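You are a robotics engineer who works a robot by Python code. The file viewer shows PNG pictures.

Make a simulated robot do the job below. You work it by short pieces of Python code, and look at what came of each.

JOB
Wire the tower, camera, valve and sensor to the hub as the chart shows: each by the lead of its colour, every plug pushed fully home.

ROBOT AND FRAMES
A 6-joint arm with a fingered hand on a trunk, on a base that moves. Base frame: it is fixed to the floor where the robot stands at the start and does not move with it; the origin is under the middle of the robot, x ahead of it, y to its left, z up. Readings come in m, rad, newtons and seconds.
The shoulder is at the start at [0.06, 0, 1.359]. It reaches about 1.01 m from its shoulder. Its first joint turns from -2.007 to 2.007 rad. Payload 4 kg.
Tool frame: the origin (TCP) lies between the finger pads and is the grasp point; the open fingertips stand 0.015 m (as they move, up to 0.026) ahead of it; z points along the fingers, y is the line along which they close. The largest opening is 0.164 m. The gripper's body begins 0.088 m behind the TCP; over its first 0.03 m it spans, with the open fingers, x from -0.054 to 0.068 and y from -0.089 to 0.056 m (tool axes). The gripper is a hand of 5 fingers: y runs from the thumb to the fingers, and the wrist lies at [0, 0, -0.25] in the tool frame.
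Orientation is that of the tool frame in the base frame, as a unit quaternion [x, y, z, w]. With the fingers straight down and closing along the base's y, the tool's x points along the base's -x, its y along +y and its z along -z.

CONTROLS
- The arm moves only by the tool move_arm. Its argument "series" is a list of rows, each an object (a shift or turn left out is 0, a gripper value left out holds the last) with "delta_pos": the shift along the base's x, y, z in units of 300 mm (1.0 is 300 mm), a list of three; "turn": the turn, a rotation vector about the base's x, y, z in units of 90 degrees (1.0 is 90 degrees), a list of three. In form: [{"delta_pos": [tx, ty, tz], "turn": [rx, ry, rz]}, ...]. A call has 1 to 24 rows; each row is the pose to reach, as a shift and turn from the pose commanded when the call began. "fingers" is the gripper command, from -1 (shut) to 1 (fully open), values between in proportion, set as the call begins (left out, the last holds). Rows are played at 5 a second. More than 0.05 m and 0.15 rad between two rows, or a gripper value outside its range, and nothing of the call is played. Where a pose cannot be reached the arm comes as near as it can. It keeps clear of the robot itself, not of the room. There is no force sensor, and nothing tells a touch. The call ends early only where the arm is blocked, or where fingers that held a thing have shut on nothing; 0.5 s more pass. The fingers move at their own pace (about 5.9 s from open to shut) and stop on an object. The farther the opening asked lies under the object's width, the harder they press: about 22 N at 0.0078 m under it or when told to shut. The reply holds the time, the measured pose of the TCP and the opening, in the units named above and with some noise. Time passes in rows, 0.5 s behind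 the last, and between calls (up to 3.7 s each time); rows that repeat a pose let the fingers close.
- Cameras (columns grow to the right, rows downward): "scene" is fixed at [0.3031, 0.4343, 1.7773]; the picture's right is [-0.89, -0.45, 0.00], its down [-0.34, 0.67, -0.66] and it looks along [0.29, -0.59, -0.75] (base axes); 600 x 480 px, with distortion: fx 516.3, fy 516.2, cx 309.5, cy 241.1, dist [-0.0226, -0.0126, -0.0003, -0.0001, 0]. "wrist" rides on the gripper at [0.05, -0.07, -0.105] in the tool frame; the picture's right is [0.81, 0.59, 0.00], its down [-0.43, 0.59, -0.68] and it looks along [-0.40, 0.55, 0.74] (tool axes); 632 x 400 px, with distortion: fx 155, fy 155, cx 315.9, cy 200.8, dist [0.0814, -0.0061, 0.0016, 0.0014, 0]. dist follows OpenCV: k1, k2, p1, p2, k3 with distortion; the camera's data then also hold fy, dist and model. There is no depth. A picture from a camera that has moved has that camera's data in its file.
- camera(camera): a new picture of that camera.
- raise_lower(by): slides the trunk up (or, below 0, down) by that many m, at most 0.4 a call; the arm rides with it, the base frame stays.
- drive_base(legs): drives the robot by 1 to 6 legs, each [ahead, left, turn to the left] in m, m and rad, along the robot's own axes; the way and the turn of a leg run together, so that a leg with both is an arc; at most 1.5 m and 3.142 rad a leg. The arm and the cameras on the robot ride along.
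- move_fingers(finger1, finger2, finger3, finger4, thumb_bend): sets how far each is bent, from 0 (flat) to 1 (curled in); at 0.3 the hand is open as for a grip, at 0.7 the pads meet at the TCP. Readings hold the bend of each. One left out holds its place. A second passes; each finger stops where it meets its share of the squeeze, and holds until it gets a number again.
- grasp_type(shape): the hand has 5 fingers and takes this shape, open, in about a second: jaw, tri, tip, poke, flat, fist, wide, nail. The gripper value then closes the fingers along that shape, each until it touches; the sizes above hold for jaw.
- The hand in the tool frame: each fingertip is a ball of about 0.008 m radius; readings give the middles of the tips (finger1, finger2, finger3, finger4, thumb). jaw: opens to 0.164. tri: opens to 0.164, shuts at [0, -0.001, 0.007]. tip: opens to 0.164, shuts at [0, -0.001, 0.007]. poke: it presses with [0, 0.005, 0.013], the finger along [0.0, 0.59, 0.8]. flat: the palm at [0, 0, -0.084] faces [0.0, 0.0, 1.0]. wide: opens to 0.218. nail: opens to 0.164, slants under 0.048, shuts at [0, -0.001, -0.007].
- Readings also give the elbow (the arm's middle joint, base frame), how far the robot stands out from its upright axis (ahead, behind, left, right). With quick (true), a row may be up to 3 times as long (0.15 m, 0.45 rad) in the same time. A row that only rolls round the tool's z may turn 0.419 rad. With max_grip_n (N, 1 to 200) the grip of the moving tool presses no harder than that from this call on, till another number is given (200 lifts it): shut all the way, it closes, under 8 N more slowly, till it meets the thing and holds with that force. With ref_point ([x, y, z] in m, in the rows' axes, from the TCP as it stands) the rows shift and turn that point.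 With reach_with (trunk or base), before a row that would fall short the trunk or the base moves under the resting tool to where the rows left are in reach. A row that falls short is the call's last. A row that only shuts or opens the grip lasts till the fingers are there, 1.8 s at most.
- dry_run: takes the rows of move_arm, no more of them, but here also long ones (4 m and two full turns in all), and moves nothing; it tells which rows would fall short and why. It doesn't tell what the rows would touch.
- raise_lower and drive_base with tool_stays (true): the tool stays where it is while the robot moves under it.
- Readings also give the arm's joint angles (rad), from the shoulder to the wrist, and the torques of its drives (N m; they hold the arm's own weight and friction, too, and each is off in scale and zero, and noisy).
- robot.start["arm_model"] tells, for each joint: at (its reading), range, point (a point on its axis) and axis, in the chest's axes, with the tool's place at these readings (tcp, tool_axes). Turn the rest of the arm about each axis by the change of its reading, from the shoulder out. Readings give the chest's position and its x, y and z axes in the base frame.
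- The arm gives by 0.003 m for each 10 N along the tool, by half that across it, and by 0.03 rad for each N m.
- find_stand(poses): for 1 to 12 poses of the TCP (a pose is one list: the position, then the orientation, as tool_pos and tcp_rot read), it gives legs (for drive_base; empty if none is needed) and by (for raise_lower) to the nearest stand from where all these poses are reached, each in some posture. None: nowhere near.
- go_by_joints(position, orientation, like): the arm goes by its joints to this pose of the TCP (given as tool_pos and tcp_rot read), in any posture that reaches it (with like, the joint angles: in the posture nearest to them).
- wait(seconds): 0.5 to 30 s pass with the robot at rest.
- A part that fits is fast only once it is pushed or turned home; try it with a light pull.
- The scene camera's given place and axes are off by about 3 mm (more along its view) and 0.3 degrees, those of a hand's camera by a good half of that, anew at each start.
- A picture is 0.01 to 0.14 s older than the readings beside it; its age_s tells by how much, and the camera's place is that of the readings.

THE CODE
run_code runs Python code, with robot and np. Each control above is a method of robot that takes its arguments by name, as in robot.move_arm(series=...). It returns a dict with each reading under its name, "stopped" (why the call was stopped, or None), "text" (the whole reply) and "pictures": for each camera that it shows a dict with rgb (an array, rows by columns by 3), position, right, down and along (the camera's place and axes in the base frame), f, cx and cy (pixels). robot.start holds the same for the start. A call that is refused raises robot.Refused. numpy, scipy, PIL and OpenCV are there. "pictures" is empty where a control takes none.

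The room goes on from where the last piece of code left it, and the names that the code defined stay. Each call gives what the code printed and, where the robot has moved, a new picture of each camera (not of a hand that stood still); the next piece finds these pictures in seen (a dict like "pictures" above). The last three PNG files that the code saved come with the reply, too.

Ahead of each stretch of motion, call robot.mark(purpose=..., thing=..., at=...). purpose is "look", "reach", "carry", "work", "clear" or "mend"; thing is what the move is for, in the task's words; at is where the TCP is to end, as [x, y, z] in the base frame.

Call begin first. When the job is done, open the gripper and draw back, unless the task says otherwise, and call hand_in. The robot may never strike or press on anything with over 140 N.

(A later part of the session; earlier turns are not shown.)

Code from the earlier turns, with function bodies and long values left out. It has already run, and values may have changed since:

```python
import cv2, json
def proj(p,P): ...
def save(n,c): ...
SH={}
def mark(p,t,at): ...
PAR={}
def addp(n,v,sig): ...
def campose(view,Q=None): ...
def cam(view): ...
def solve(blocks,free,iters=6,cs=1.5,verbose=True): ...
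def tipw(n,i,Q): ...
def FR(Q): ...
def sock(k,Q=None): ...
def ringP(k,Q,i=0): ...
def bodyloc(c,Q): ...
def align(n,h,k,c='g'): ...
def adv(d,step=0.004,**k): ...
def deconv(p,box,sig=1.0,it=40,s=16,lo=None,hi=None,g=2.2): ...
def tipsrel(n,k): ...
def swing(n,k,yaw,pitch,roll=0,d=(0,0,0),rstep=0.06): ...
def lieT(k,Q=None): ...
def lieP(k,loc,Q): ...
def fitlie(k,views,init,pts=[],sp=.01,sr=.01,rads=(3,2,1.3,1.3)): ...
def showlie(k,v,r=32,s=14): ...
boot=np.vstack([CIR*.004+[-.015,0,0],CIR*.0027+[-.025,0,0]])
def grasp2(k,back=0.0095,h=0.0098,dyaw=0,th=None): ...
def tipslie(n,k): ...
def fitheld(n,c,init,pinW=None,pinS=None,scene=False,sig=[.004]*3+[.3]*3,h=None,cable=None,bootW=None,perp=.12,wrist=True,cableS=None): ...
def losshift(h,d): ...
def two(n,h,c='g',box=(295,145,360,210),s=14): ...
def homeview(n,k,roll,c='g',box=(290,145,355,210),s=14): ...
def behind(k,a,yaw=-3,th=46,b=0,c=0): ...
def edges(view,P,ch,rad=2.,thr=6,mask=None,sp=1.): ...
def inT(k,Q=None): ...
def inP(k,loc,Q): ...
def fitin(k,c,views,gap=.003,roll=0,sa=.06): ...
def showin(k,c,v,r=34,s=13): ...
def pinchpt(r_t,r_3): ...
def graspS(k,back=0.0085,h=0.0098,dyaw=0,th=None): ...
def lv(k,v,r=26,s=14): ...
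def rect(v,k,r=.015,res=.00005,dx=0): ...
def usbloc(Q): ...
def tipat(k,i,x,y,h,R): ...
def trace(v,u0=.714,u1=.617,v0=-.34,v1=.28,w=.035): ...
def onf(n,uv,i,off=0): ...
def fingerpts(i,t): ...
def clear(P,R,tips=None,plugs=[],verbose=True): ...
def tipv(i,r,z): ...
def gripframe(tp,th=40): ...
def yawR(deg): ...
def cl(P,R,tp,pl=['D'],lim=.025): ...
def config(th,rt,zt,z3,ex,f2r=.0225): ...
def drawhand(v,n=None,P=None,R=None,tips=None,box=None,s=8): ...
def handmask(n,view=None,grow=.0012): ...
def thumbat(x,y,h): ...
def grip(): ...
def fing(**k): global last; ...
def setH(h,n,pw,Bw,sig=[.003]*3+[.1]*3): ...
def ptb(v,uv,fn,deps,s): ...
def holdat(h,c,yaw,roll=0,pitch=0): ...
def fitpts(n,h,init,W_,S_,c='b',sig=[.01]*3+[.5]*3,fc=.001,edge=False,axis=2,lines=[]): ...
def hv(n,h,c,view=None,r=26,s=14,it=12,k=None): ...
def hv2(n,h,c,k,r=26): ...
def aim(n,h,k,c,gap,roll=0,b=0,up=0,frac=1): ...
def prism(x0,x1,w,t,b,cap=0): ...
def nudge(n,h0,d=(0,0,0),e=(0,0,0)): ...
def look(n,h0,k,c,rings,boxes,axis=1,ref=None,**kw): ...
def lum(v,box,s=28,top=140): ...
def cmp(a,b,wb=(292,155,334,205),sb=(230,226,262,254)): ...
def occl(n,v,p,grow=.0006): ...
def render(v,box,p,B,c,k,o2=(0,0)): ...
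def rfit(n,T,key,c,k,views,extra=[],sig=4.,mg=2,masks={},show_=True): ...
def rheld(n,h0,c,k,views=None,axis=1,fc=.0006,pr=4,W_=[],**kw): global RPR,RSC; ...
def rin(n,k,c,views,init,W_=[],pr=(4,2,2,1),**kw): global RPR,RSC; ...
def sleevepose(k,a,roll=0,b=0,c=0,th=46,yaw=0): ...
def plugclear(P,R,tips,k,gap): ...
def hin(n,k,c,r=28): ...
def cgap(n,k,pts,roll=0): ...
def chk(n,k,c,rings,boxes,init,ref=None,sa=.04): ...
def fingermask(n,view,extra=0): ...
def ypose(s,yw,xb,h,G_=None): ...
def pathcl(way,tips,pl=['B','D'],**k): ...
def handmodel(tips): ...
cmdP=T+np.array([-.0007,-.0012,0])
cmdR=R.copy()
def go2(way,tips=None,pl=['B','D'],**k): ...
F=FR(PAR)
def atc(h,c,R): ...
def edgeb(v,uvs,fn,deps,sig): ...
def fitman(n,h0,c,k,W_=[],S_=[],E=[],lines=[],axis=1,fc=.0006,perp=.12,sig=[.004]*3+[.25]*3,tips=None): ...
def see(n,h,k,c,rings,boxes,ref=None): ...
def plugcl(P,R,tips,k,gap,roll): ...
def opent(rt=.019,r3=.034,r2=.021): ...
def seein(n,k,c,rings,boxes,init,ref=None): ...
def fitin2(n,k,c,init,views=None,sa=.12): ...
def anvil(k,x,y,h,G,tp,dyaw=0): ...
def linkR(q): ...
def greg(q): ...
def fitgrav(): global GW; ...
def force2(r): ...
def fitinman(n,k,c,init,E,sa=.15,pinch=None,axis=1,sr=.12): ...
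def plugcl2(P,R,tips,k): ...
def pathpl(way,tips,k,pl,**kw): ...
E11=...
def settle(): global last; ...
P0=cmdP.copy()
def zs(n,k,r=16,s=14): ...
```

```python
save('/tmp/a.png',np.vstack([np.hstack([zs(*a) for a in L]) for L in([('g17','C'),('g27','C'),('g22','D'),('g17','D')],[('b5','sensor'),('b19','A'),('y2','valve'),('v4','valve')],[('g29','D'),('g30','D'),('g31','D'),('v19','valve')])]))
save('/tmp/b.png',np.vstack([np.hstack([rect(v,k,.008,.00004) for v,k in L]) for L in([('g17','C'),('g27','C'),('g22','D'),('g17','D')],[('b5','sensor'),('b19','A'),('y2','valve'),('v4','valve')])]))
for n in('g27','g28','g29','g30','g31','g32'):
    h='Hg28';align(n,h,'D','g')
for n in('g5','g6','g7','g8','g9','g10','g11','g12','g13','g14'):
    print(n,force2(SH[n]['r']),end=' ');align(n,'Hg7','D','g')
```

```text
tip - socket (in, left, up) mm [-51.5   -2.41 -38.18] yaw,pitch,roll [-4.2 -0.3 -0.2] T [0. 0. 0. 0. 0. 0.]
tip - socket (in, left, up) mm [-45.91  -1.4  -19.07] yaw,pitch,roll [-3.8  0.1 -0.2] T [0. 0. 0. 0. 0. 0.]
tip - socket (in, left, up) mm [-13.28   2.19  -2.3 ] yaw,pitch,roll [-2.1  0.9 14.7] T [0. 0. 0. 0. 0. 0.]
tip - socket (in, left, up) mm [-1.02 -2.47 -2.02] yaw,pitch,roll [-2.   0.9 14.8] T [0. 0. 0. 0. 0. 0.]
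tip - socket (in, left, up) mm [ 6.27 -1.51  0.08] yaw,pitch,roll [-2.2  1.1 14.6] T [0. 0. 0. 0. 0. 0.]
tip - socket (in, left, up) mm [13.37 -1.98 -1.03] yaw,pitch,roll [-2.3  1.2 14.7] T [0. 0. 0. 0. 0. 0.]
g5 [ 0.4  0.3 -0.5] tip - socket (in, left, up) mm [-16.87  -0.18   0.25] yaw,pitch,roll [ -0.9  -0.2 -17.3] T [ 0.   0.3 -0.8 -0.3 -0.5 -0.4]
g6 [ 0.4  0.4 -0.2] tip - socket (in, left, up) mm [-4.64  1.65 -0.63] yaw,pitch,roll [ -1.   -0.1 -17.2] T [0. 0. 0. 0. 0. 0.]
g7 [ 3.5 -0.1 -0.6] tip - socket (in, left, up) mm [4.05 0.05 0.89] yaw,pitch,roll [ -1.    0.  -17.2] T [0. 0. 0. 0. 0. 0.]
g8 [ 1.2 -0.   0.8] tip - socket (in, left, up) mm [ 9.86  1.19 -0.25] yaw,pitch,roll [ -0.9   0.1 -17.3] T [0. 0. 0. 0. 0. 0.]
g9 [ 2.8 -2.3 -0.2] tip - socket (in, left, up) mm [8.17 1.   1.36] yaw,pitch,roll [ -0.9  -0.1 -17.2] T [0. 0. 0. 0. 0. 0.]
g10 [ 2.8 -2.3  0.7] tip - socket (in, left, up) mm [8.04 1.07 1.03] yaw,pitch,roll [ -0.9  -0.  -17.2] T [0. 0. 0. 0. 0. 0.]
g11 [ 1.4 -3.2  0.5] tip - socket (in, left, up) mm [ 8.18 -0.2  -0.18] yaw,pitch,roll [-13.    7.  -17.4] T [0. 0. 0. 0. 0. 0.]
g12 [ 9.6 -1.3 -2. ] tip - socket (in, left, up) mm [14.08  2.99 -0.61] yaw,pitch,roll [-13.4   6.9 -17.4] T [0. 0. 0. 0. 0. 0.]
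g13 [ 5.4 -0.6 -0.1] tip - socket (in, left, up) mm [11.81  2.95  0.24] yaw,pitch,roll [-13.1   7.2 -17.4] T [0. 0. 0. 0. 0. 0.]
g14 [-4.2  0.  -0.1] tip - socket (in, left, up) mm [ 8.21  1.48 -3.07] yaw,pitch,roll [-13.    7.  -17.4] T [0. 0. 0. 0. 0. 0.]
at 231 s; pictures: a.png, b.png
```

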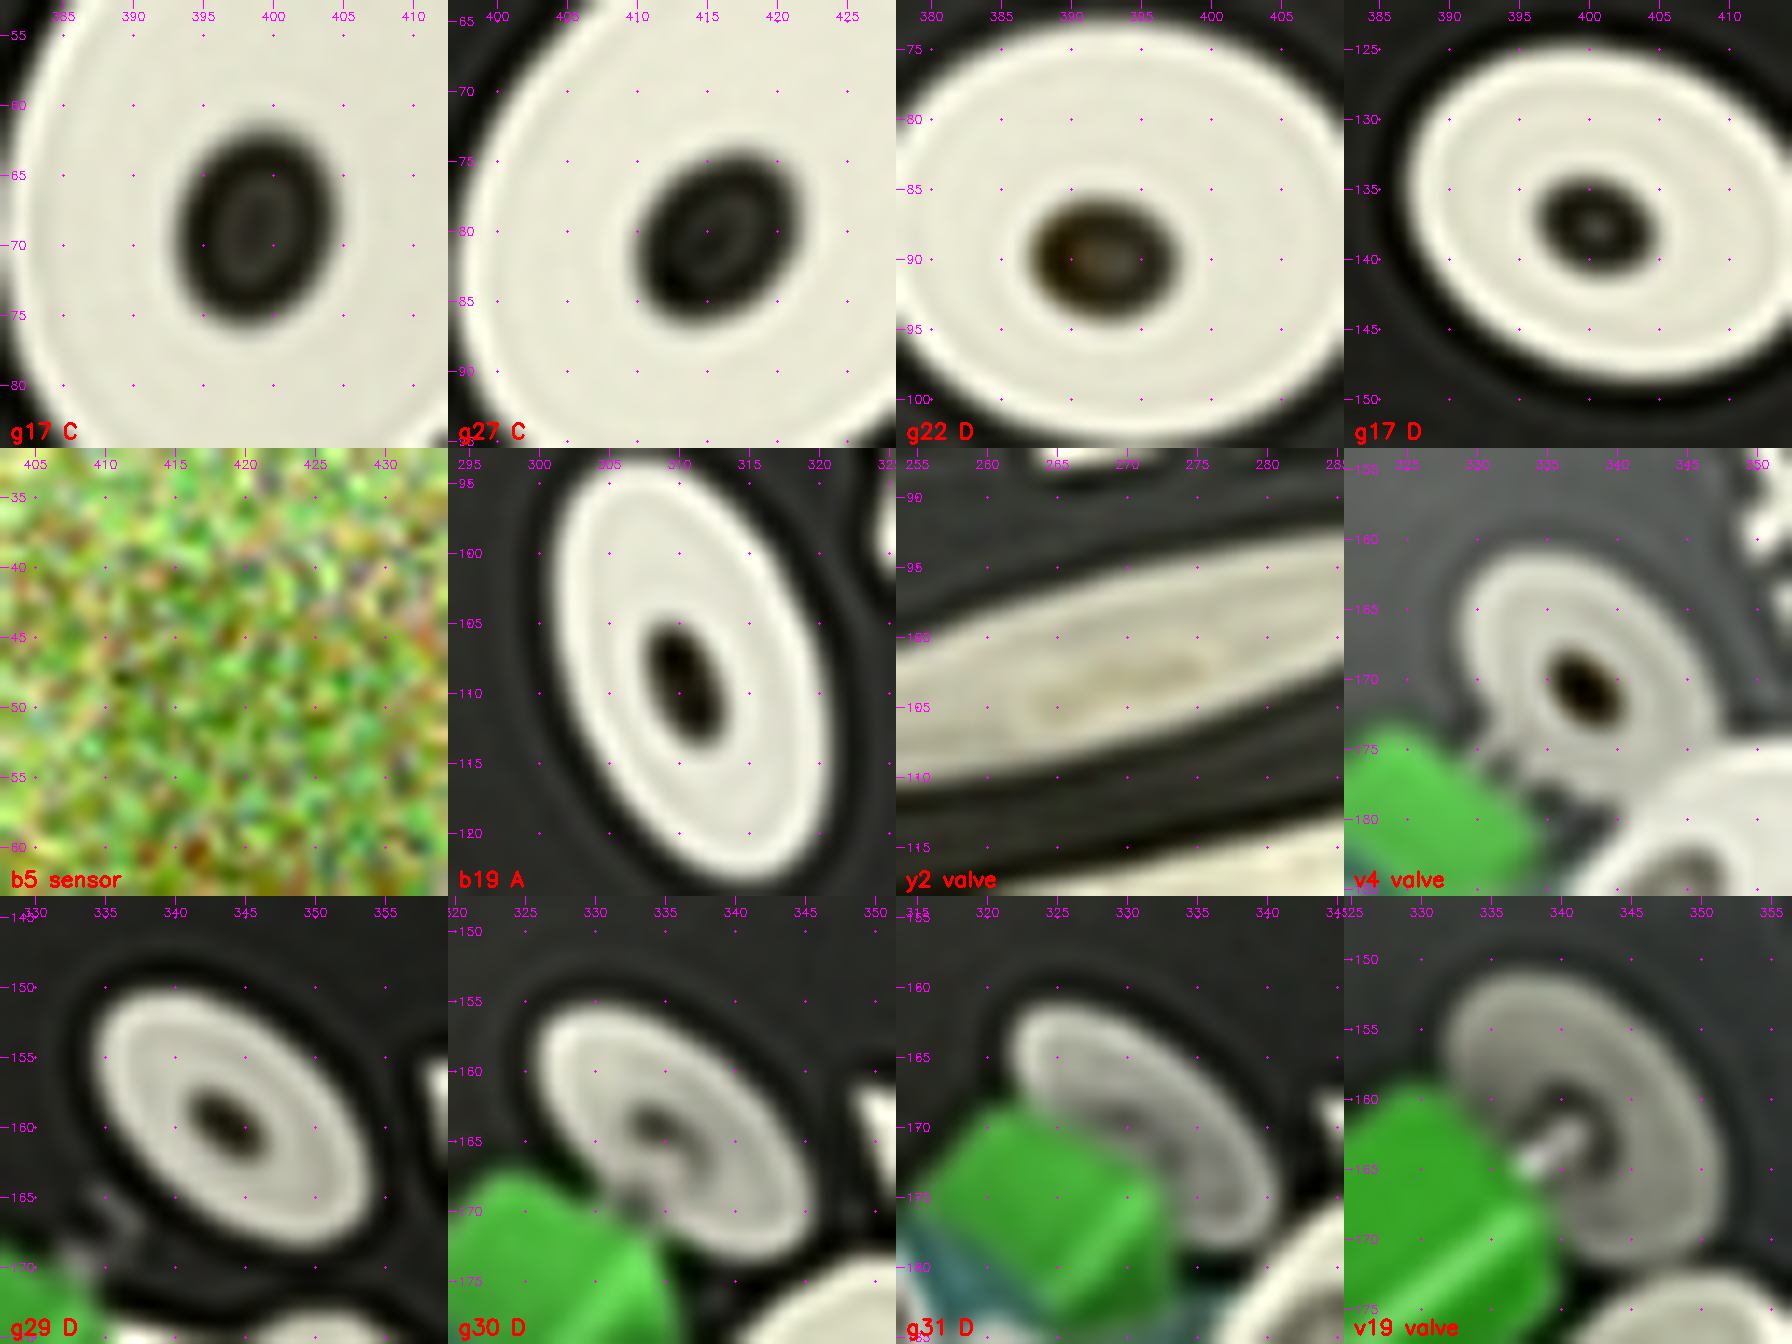

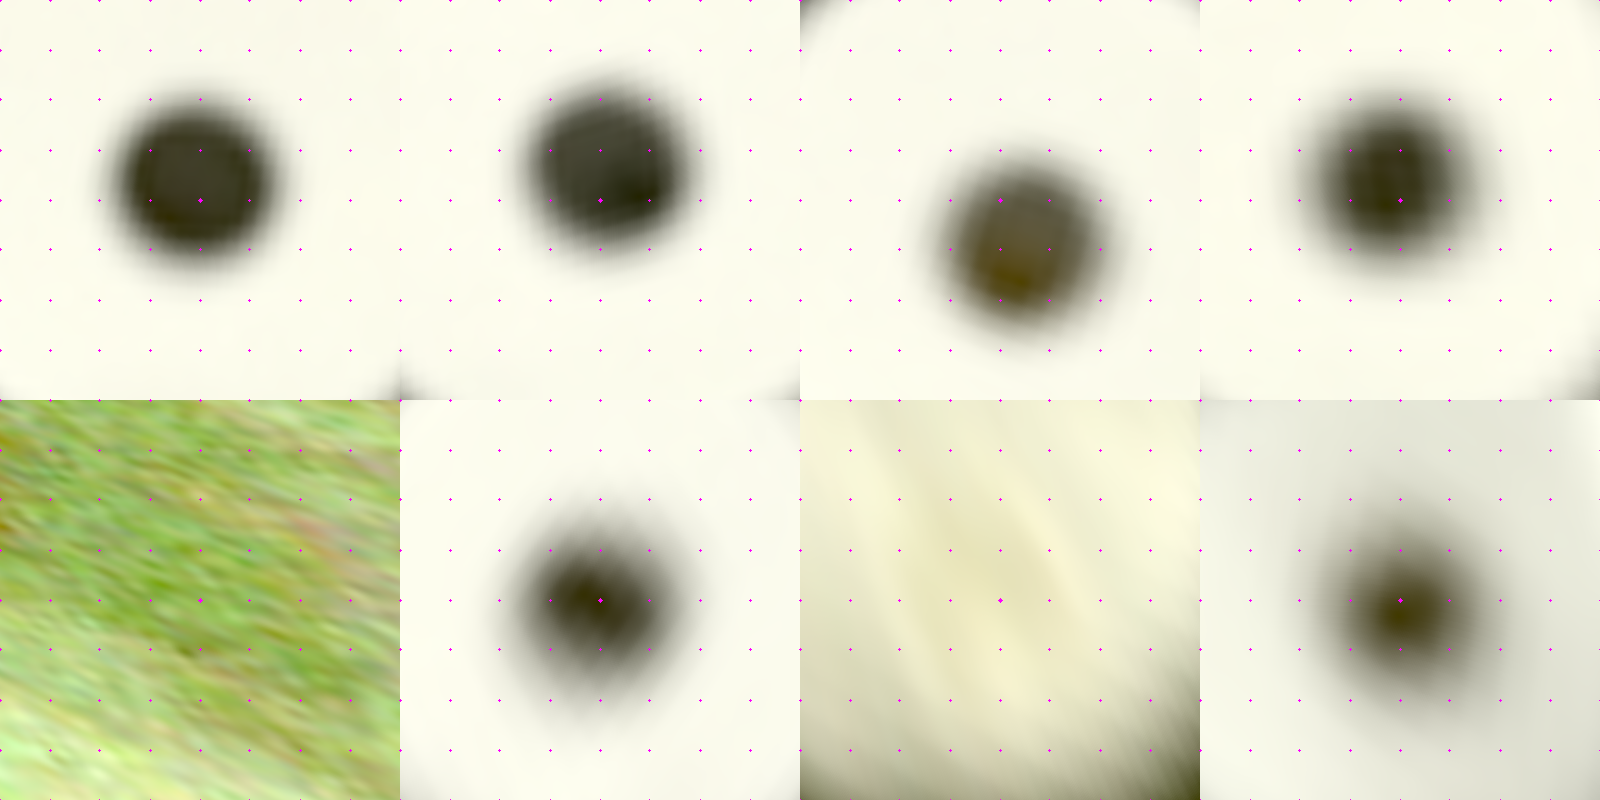

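```python
mark('mend','regrip the green plug and restart it in the valve',cmdP+F@[0,0,0])
adv([-.0105,-.0005,-.0015],quiet=True,step=.003)
fing(thumb_bend=.63,finger3=.622,finger2=.632)
seein('v20','valve','g',['valve','sensor'],['valve','hub'],[9.3,0,-5,30]);print(force2(last))
save('/tmp/b.png',np.hstack([lum('v20_s',(303,172,335,197),28),deconv(SH['v20'],(300,147,356,197),s=14,it=25,hi=200)]))
```

```text
rows 4 err mm uvz [-1.6 -0.3  2.6] mrad [ 3.4  3.6 -4.5]
t 233.4 None bend [0.82, 0.63, 0.62, 1.0, 0.63] f3 [-14.   20.4   6. ] r24.7 th [ -0.1 -20.5   4.5] d43.2
bend [0.82, 0.63, 0.62, 1.0, 0.63] f3 [-14.   20.4   6. ] r24.7 th [ -0.1 -20.5   4.5] d43.2
v20 tips rel. socket f1,f2,f3,th [[-62.5, -3.7, 7.2], [-31.2, -11.3, 14.6], [-48.4, -22.1, -2.9], [-48.9, 21.1, -3.6]] mid [-48.6  -0.5  -3.2]
pinch pt [-45.    1.2  -2.1]
[-0.1  0.  -0.1]
at 233 s; pictures: scene, wrist, a.png, b.png
```

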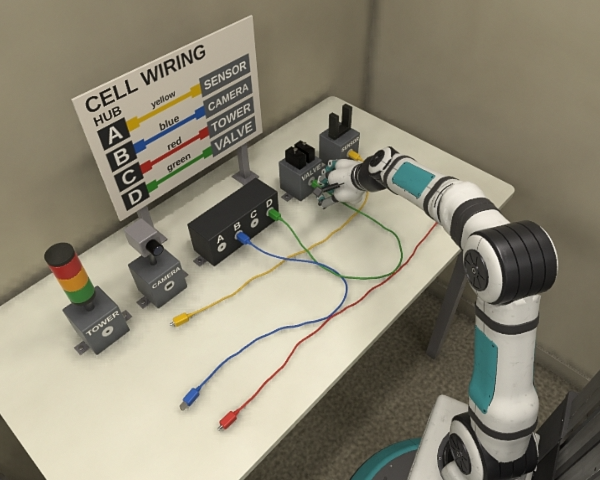

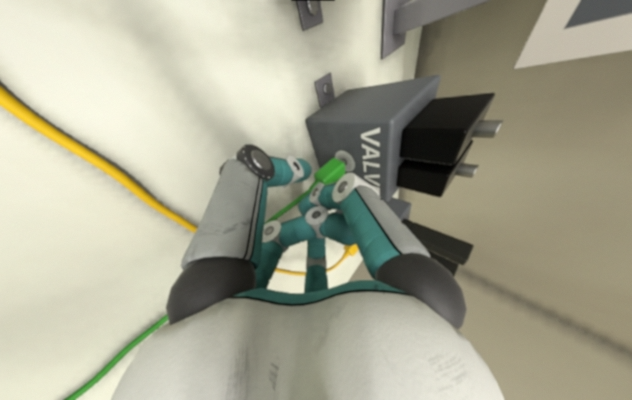

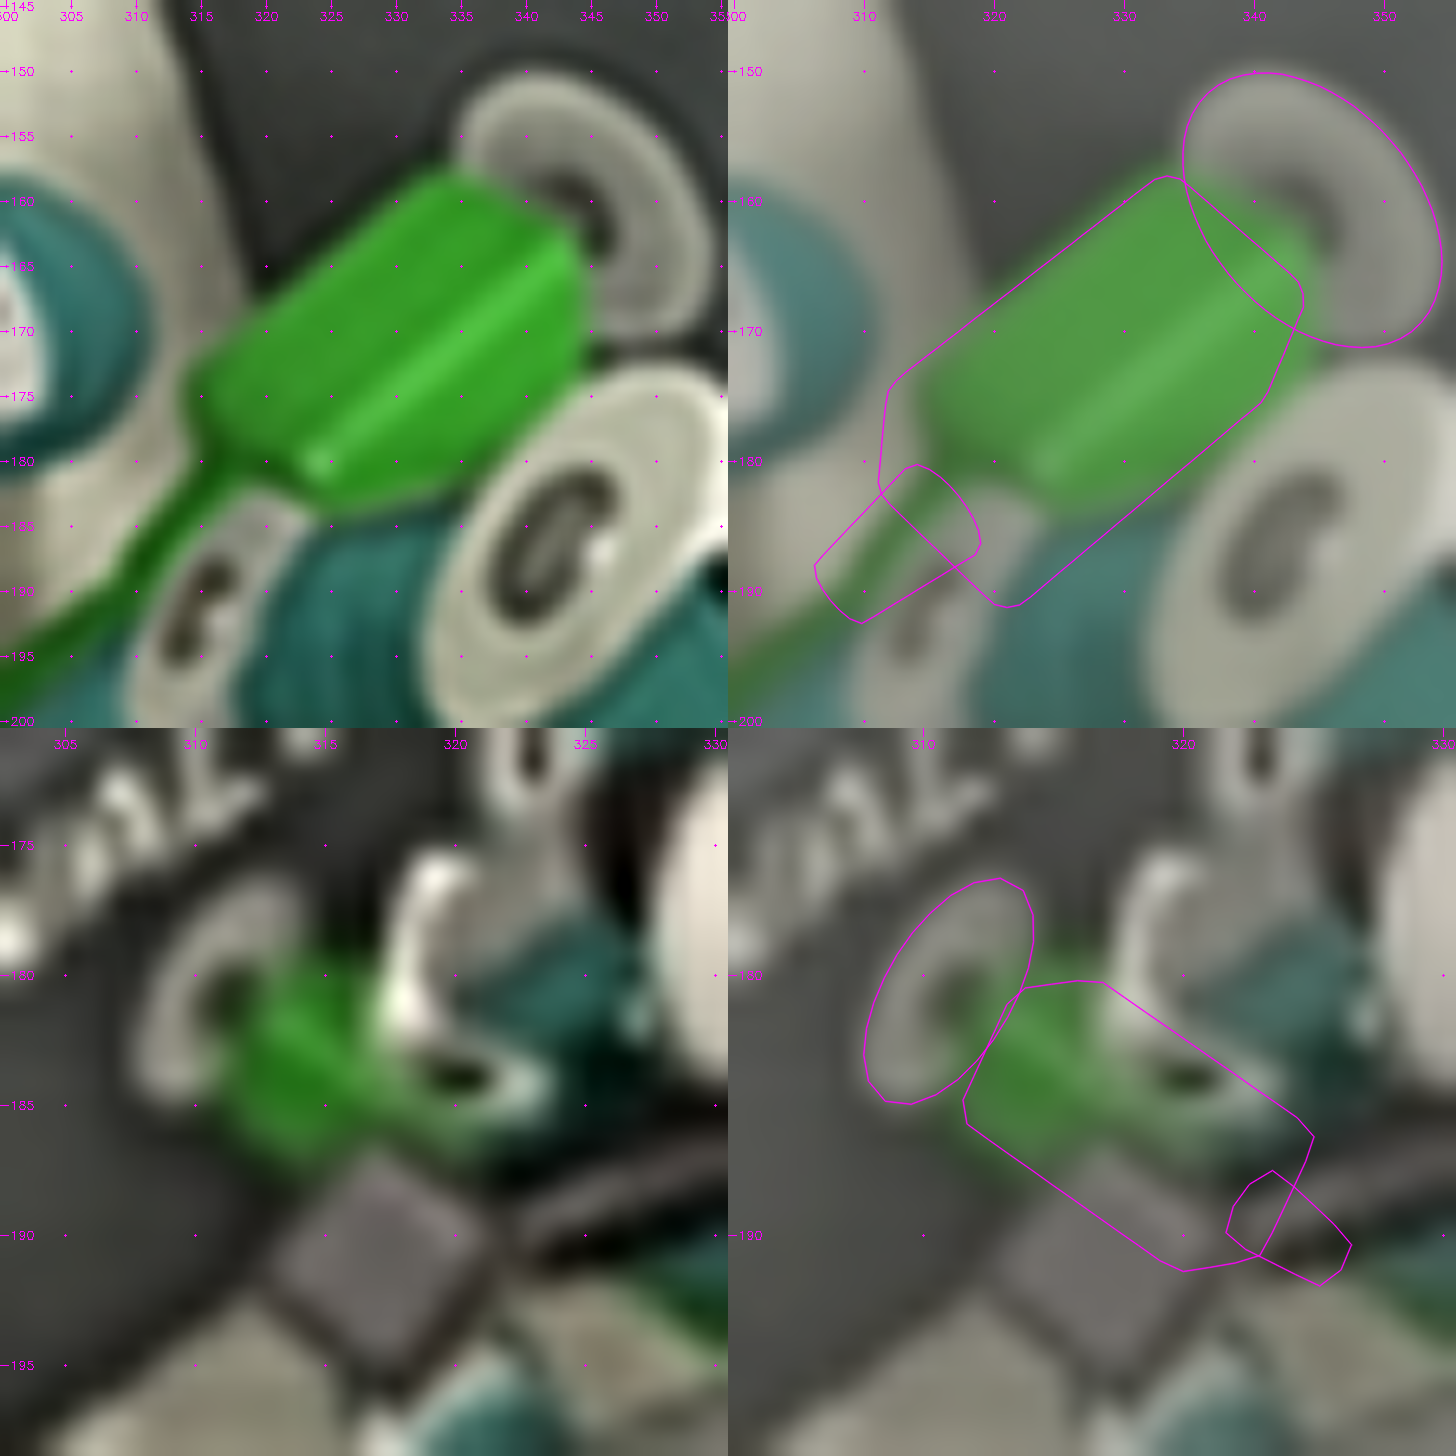

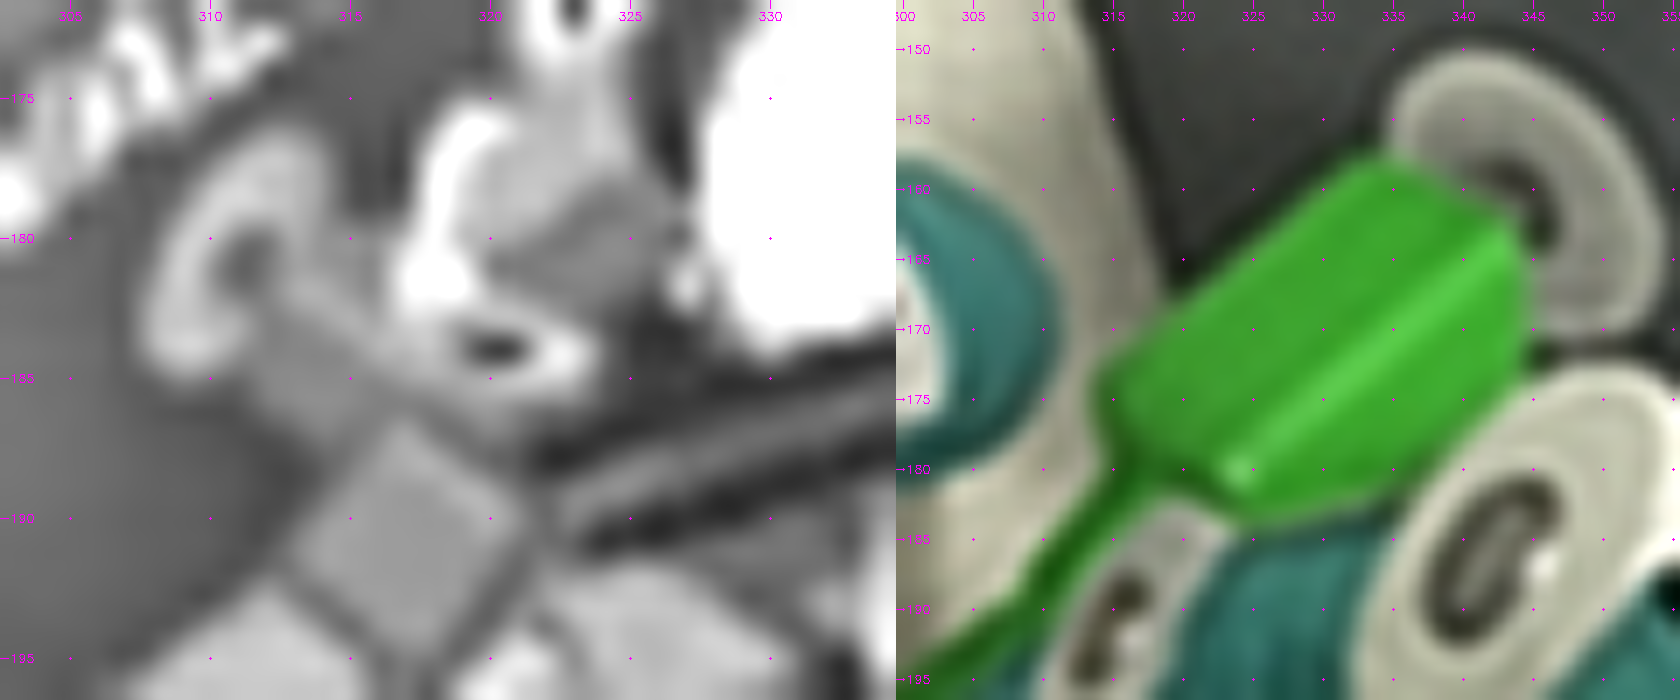

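```python
def fitin3(n,k,c,init,E,W_=[],sa=.2,sr=.3,show=True):
    key='I'+k;addp(key,[init[0]/1e3]+list(np.radians(init[1:])),[.005,sa,sa,sr]);addp('eb',0,.3);B0=[]
    for v,part,uvs,s in E:
        loc={'body':bodyloc(c,PAR),'boot':boot}[part];f0,_=edgeb(n+v,uvs,lambda Q,loc=loc:inP(k,loc,Q),[key],s)
        B0.append((lambda Q,f0=f0,s=s,v=v:f0(Q)-(Q['eb'][0]/s if v=='' else 0),[key,'eb']))
    B0+=[ptb(n,uv,lambda Q,x=x:inP(k,np.array(x)/1e3,Q),[key],s) for uv,x,s in W_]
    sd=solve(B0,[key,'eb'],10,cs=3.,verbose=False)[key];d=PAR[key];p,B=inT(k);tw=np.array([tipw(n,i,PAR) for i in range(5)])
    print(n,'gap',(d[0]*1e3).round(2),'+-',(sd[0]*1e3).round(2),'ypr',np.degrees(d[1:]).round(1),np.degrees(sd[1:]).round(1),'sleeve',((inP(k,np.array([-.022,0,0]),PAR)-sock(k))@F*1e3).round(1),PAR['eb'].round(2),[b[0](PAR).round(1).tolist() for b in B0])
    print(' tips in plug',((tw[[0,1,2,4]]-p)@B*1e3).round(1).tolist())
    if show: hin(n,k,c)
fitin3('v11','valve','g',[8,-3,-7,40],E11,[((321.8,177),(-13.5,6.8,6.8),.7),((342.3,163.5),(13.5,6.8,6.8),.8)],show=False)
fitin3('v19','valve','g',[8,0,-5,30],[('','body',[(328,159.3),(322,164),(316,168.8),(331.5,159),(335,163),(338.3,167),(339.7,172),(339,175.5),(335,179.3),(331,182.3)],.4)],[((336.8,168.7),(13.5,6.8,6.8),.8)],show=False)
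E20=[('','body',[(332,158),(324,165),(315,172.2),(336,157.8),(339.5,160),(343,162.3),(344.6,167),(344.6,172),(313.5,175.5),(314.3,178.5)],.4),('','boot',[(312.5,182),(308.5,187.3)],.5),('_s','body',[(311.7,185.8),(314.3,187.3),(311.3,183.3),(313,180),(315.5,179.5)],.3)]
fitin3('v20','valve','g',[8,0,-3,20],E20,[((324,180),(-13.5,6.8,6.8),.7),((342.5,163.8),(13.5,6.8,6.8),.8)])
```

```text
v11 gap 8.36 +- 0.63 ypr [-3.8 -9.5 32.6] [1.4 1.9 2.4] sleeve [-44.6   3.1  -7.8] [-0.15] [[0.5, 0.7, -0.2, 0.5, -0.4, -1.4, 1.0, 1.1, -0.3, -1.2, -1.2], [-0.1, -0.6, -0.2, 0.7], [-0.3, -0.3, 0.3, -0.2, -0.6], [0.1, 1.1], [2.0, 0.3]]
 tips in plug [[-38.6, 3.0, 21.7], [-5.5, -1.8, 24.1], [-27.1, -29.2, 22.2], [-27.1, 15.3, -4.5]]
v19 gap 6.6 +- 0.55 ypr [ 11.7 -19.8  19.7] [3.  3.1 4.6] sleeve [-40.   -8.7 -15.5] [0.23] [[0.1, 0.1, -0.2, 0.9, 0.4, -0.4, -0.2, -0.7, 0.7, 0.5], [1.1, -0.3]]
 tips in plug [[-30.0, 14.9, 22.8], [2.8, -0.5, 25.3], [-23.0, 0.6, 10.9], [-14.8, 21.3, 7.3]]
v20 gap 6.0 +- 0.54 ypr [ 2.  -6.3 14.5] [1.5 1.9 2.4] sleeve [-42.7  -1.6  -5. ] [-0.17] [[0.6, -0.5, -0.5, 0.0, -0.2, -0.7, 0.1, 0.4, -0.5, -0.8], [1.1, 0.7], [-0.4, -1.1, -0.2, 0.5, -1.3], [-0.4, 0.8], [1.9, -0.3]]
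 tips in plug [[-40.4, 2.2, 14.2], [-8.8, -5.2, 20.2], [-28.1, -18.9, 7.8], [-27.2, 22.7, -3.8]]
at 233 s; pictures: a.png
```

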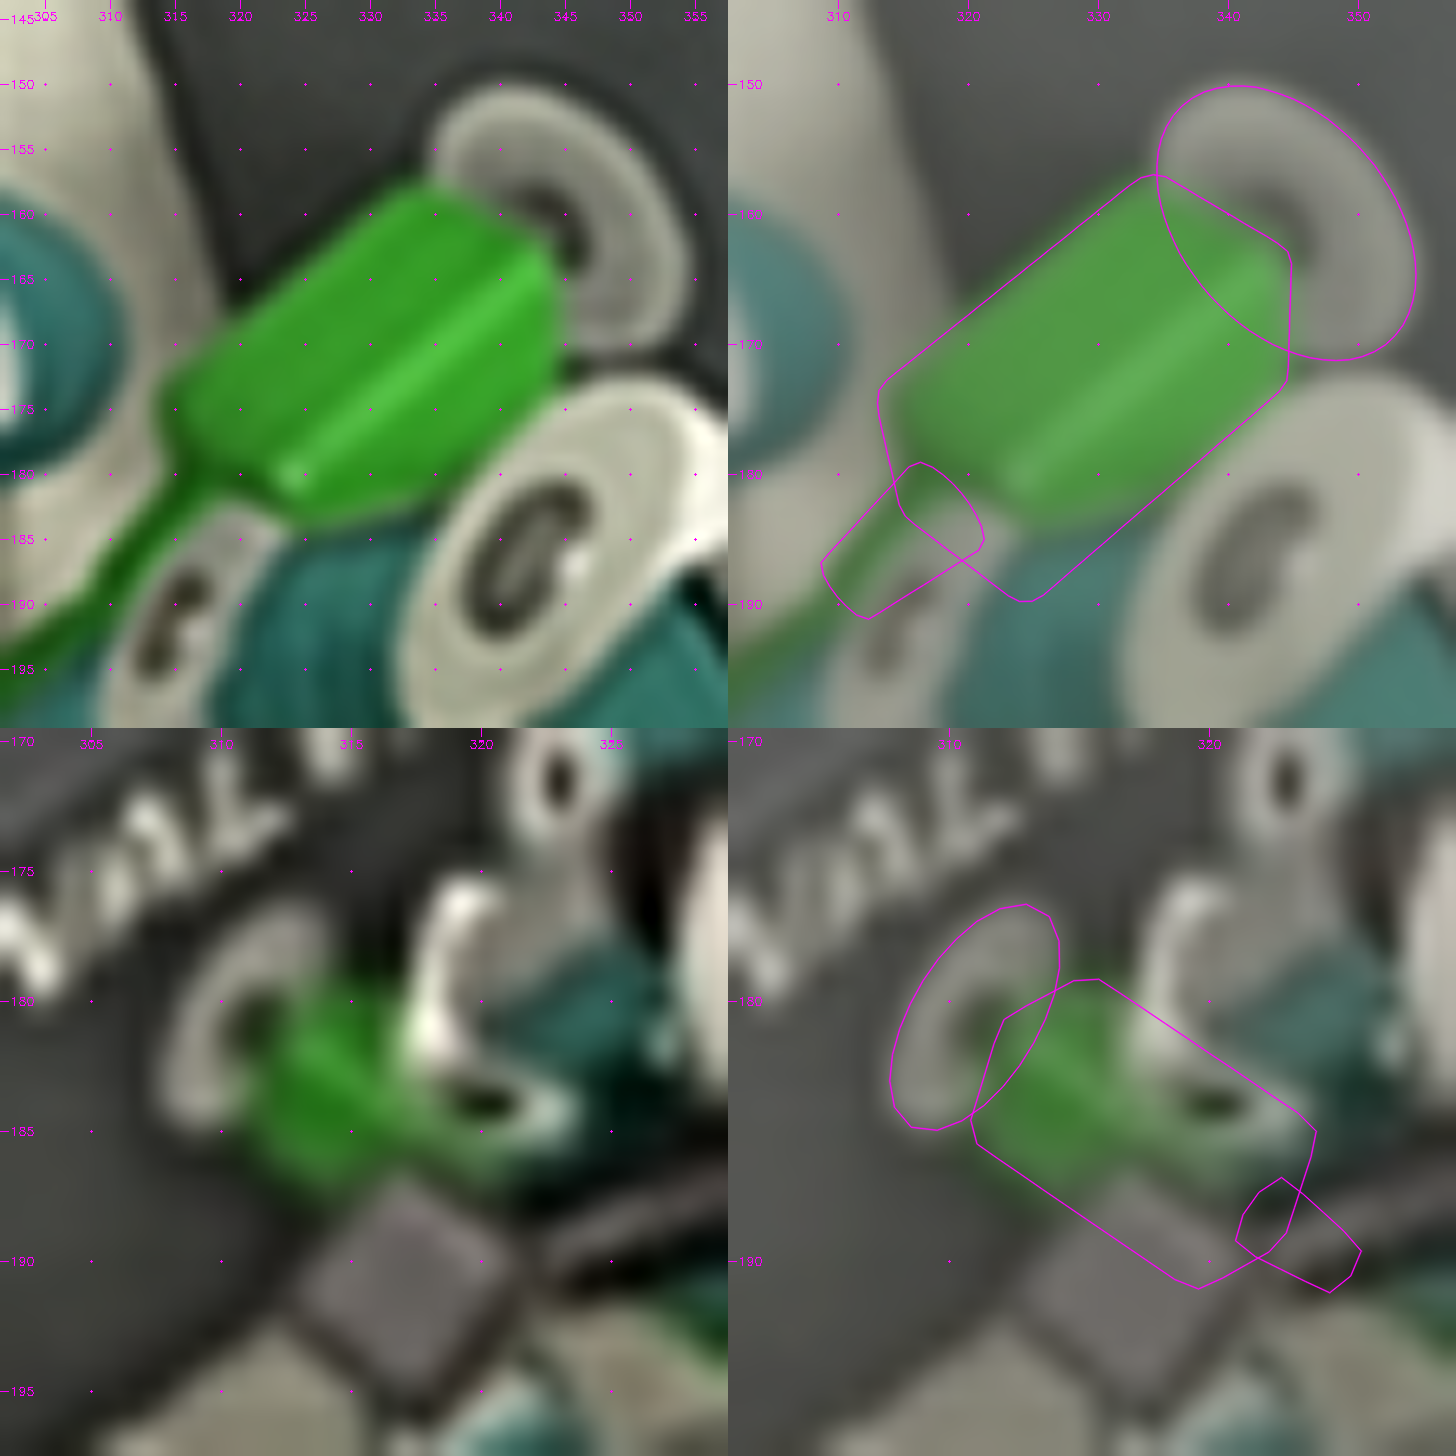

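```python
mark('work','push the green plug home in the valve',cmdP+F@[.014,-.001,.002])
adv([-.0008,-.003,-.003],quiet=True,step=.003)
fing(thumb_bend=.69,finger3=.706)
seein('v21','valve','g',['valve','sensor'],['valve','hub'],[6,2,-6.3,14.5]);print(force2(last))
```

```text
rows 2 err mm uvz [ 0.3 -0.6 -0.6] mrad [ 3.4  3.6 -4.5]
t 235.5 None bend [0.82, 0.63, 0.69, 1.0, 0.7] f3 [-6.7  7.2  7.2] r9.8 th [ -0.2 -11.    6.7] d19.3
bend [0.82, 0.63, 0.69, 1.0, 0.7] f3 [-6.7  7.2  7.2] r9.8 th [ -0.2 -11.    6.7] d19.3
v21 tips rel. socket f1,f2,f3,th [[-63.2, -7.6, 3.6], [-31.9, -14.5, 11.2], [-46.1, -10.4, -5.9], [-46.0, 8.9, -6.0]] mid [-46.1  -0.7  -5.9]
pinch pt [-45.6  -1.9  -5.5]
[-1.3  0.7  0.6]
at 235 s; pictures: scene, wrist, a.png
```

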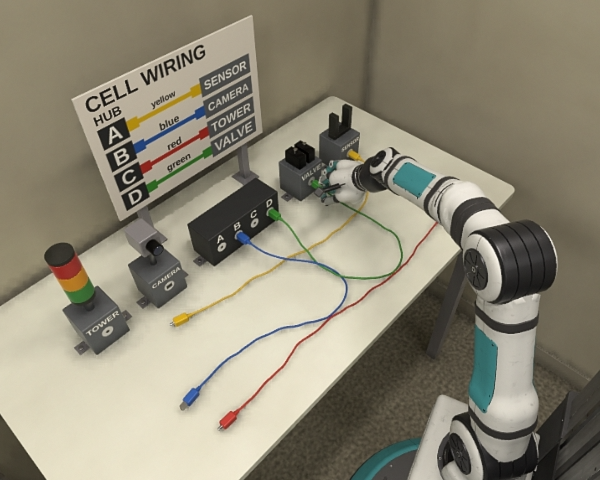

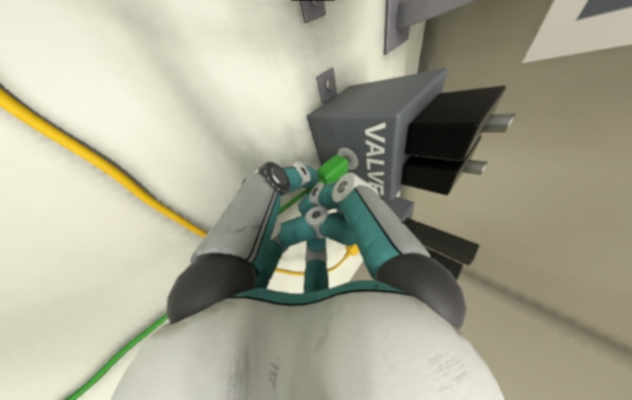

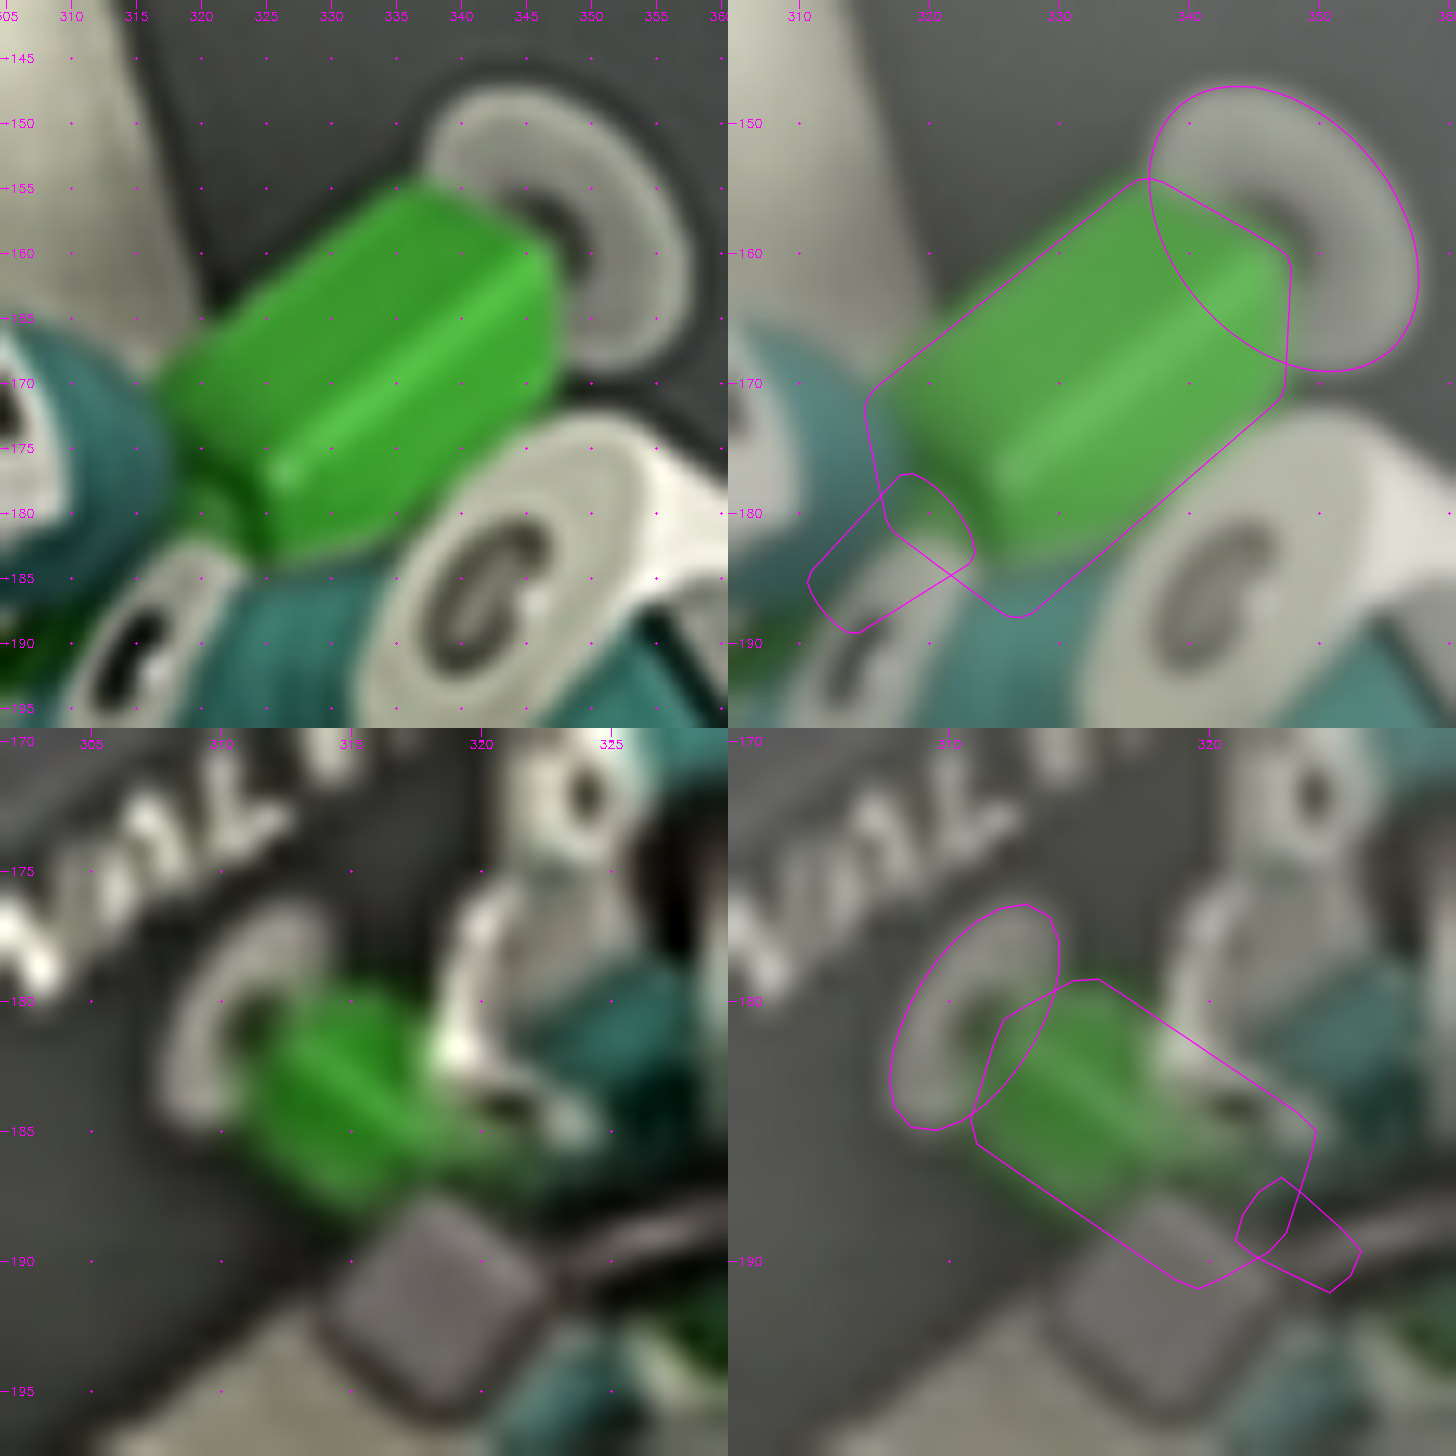

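```python
P0=cmdP.copy()
go2([(P0+F@[.0032,0,0],cmdR),(P0+F@[.006,.0017,.0058],cmdR)],step=.0018)
seein('v22','valve','g',['valve','sensor'],['valve','hub'],[6,0,0,14.5]);print(force2(last))
save('/tmp/b.png',np.hstack([deconv(SH[v],(305,147,356,192),s=17,it=25,hi=200) for v in('v21','v22')]))
```

```text
6 rows min [0.83 0.28 0.   1.74 0.78 0.49 0.08] max [0.84 0.29 0.   1.76 0.81 0.5  0.11] maxstep 0.01 err 0.0
 rows 6 err mm uvz [-3.5 -0.1  1. ] mrad [-1.7  4.1 -2.3]
bend [0.82, 0.63, 0.68, 1.0, 0.7] f3 [-6.7  7.2  7.2] r9.8 th [ 0.4 -9.3  4.4] d18.2
v22 tips rel. socket f1,f2,f3,th [[-59.9, -5.4, 10.0], [-28.6, -12.2, 17.6], [-42.8, -8.2, 0.5], [-43.6, 9.8, 2.7]] mid [-43.2   0.8   1.6]
pinch pt [-42.4   0.3   0.8]
[ 7.4 -0.2 -0.1]
at 237 s; pictures: scene, wrist, a.png, b.png
```

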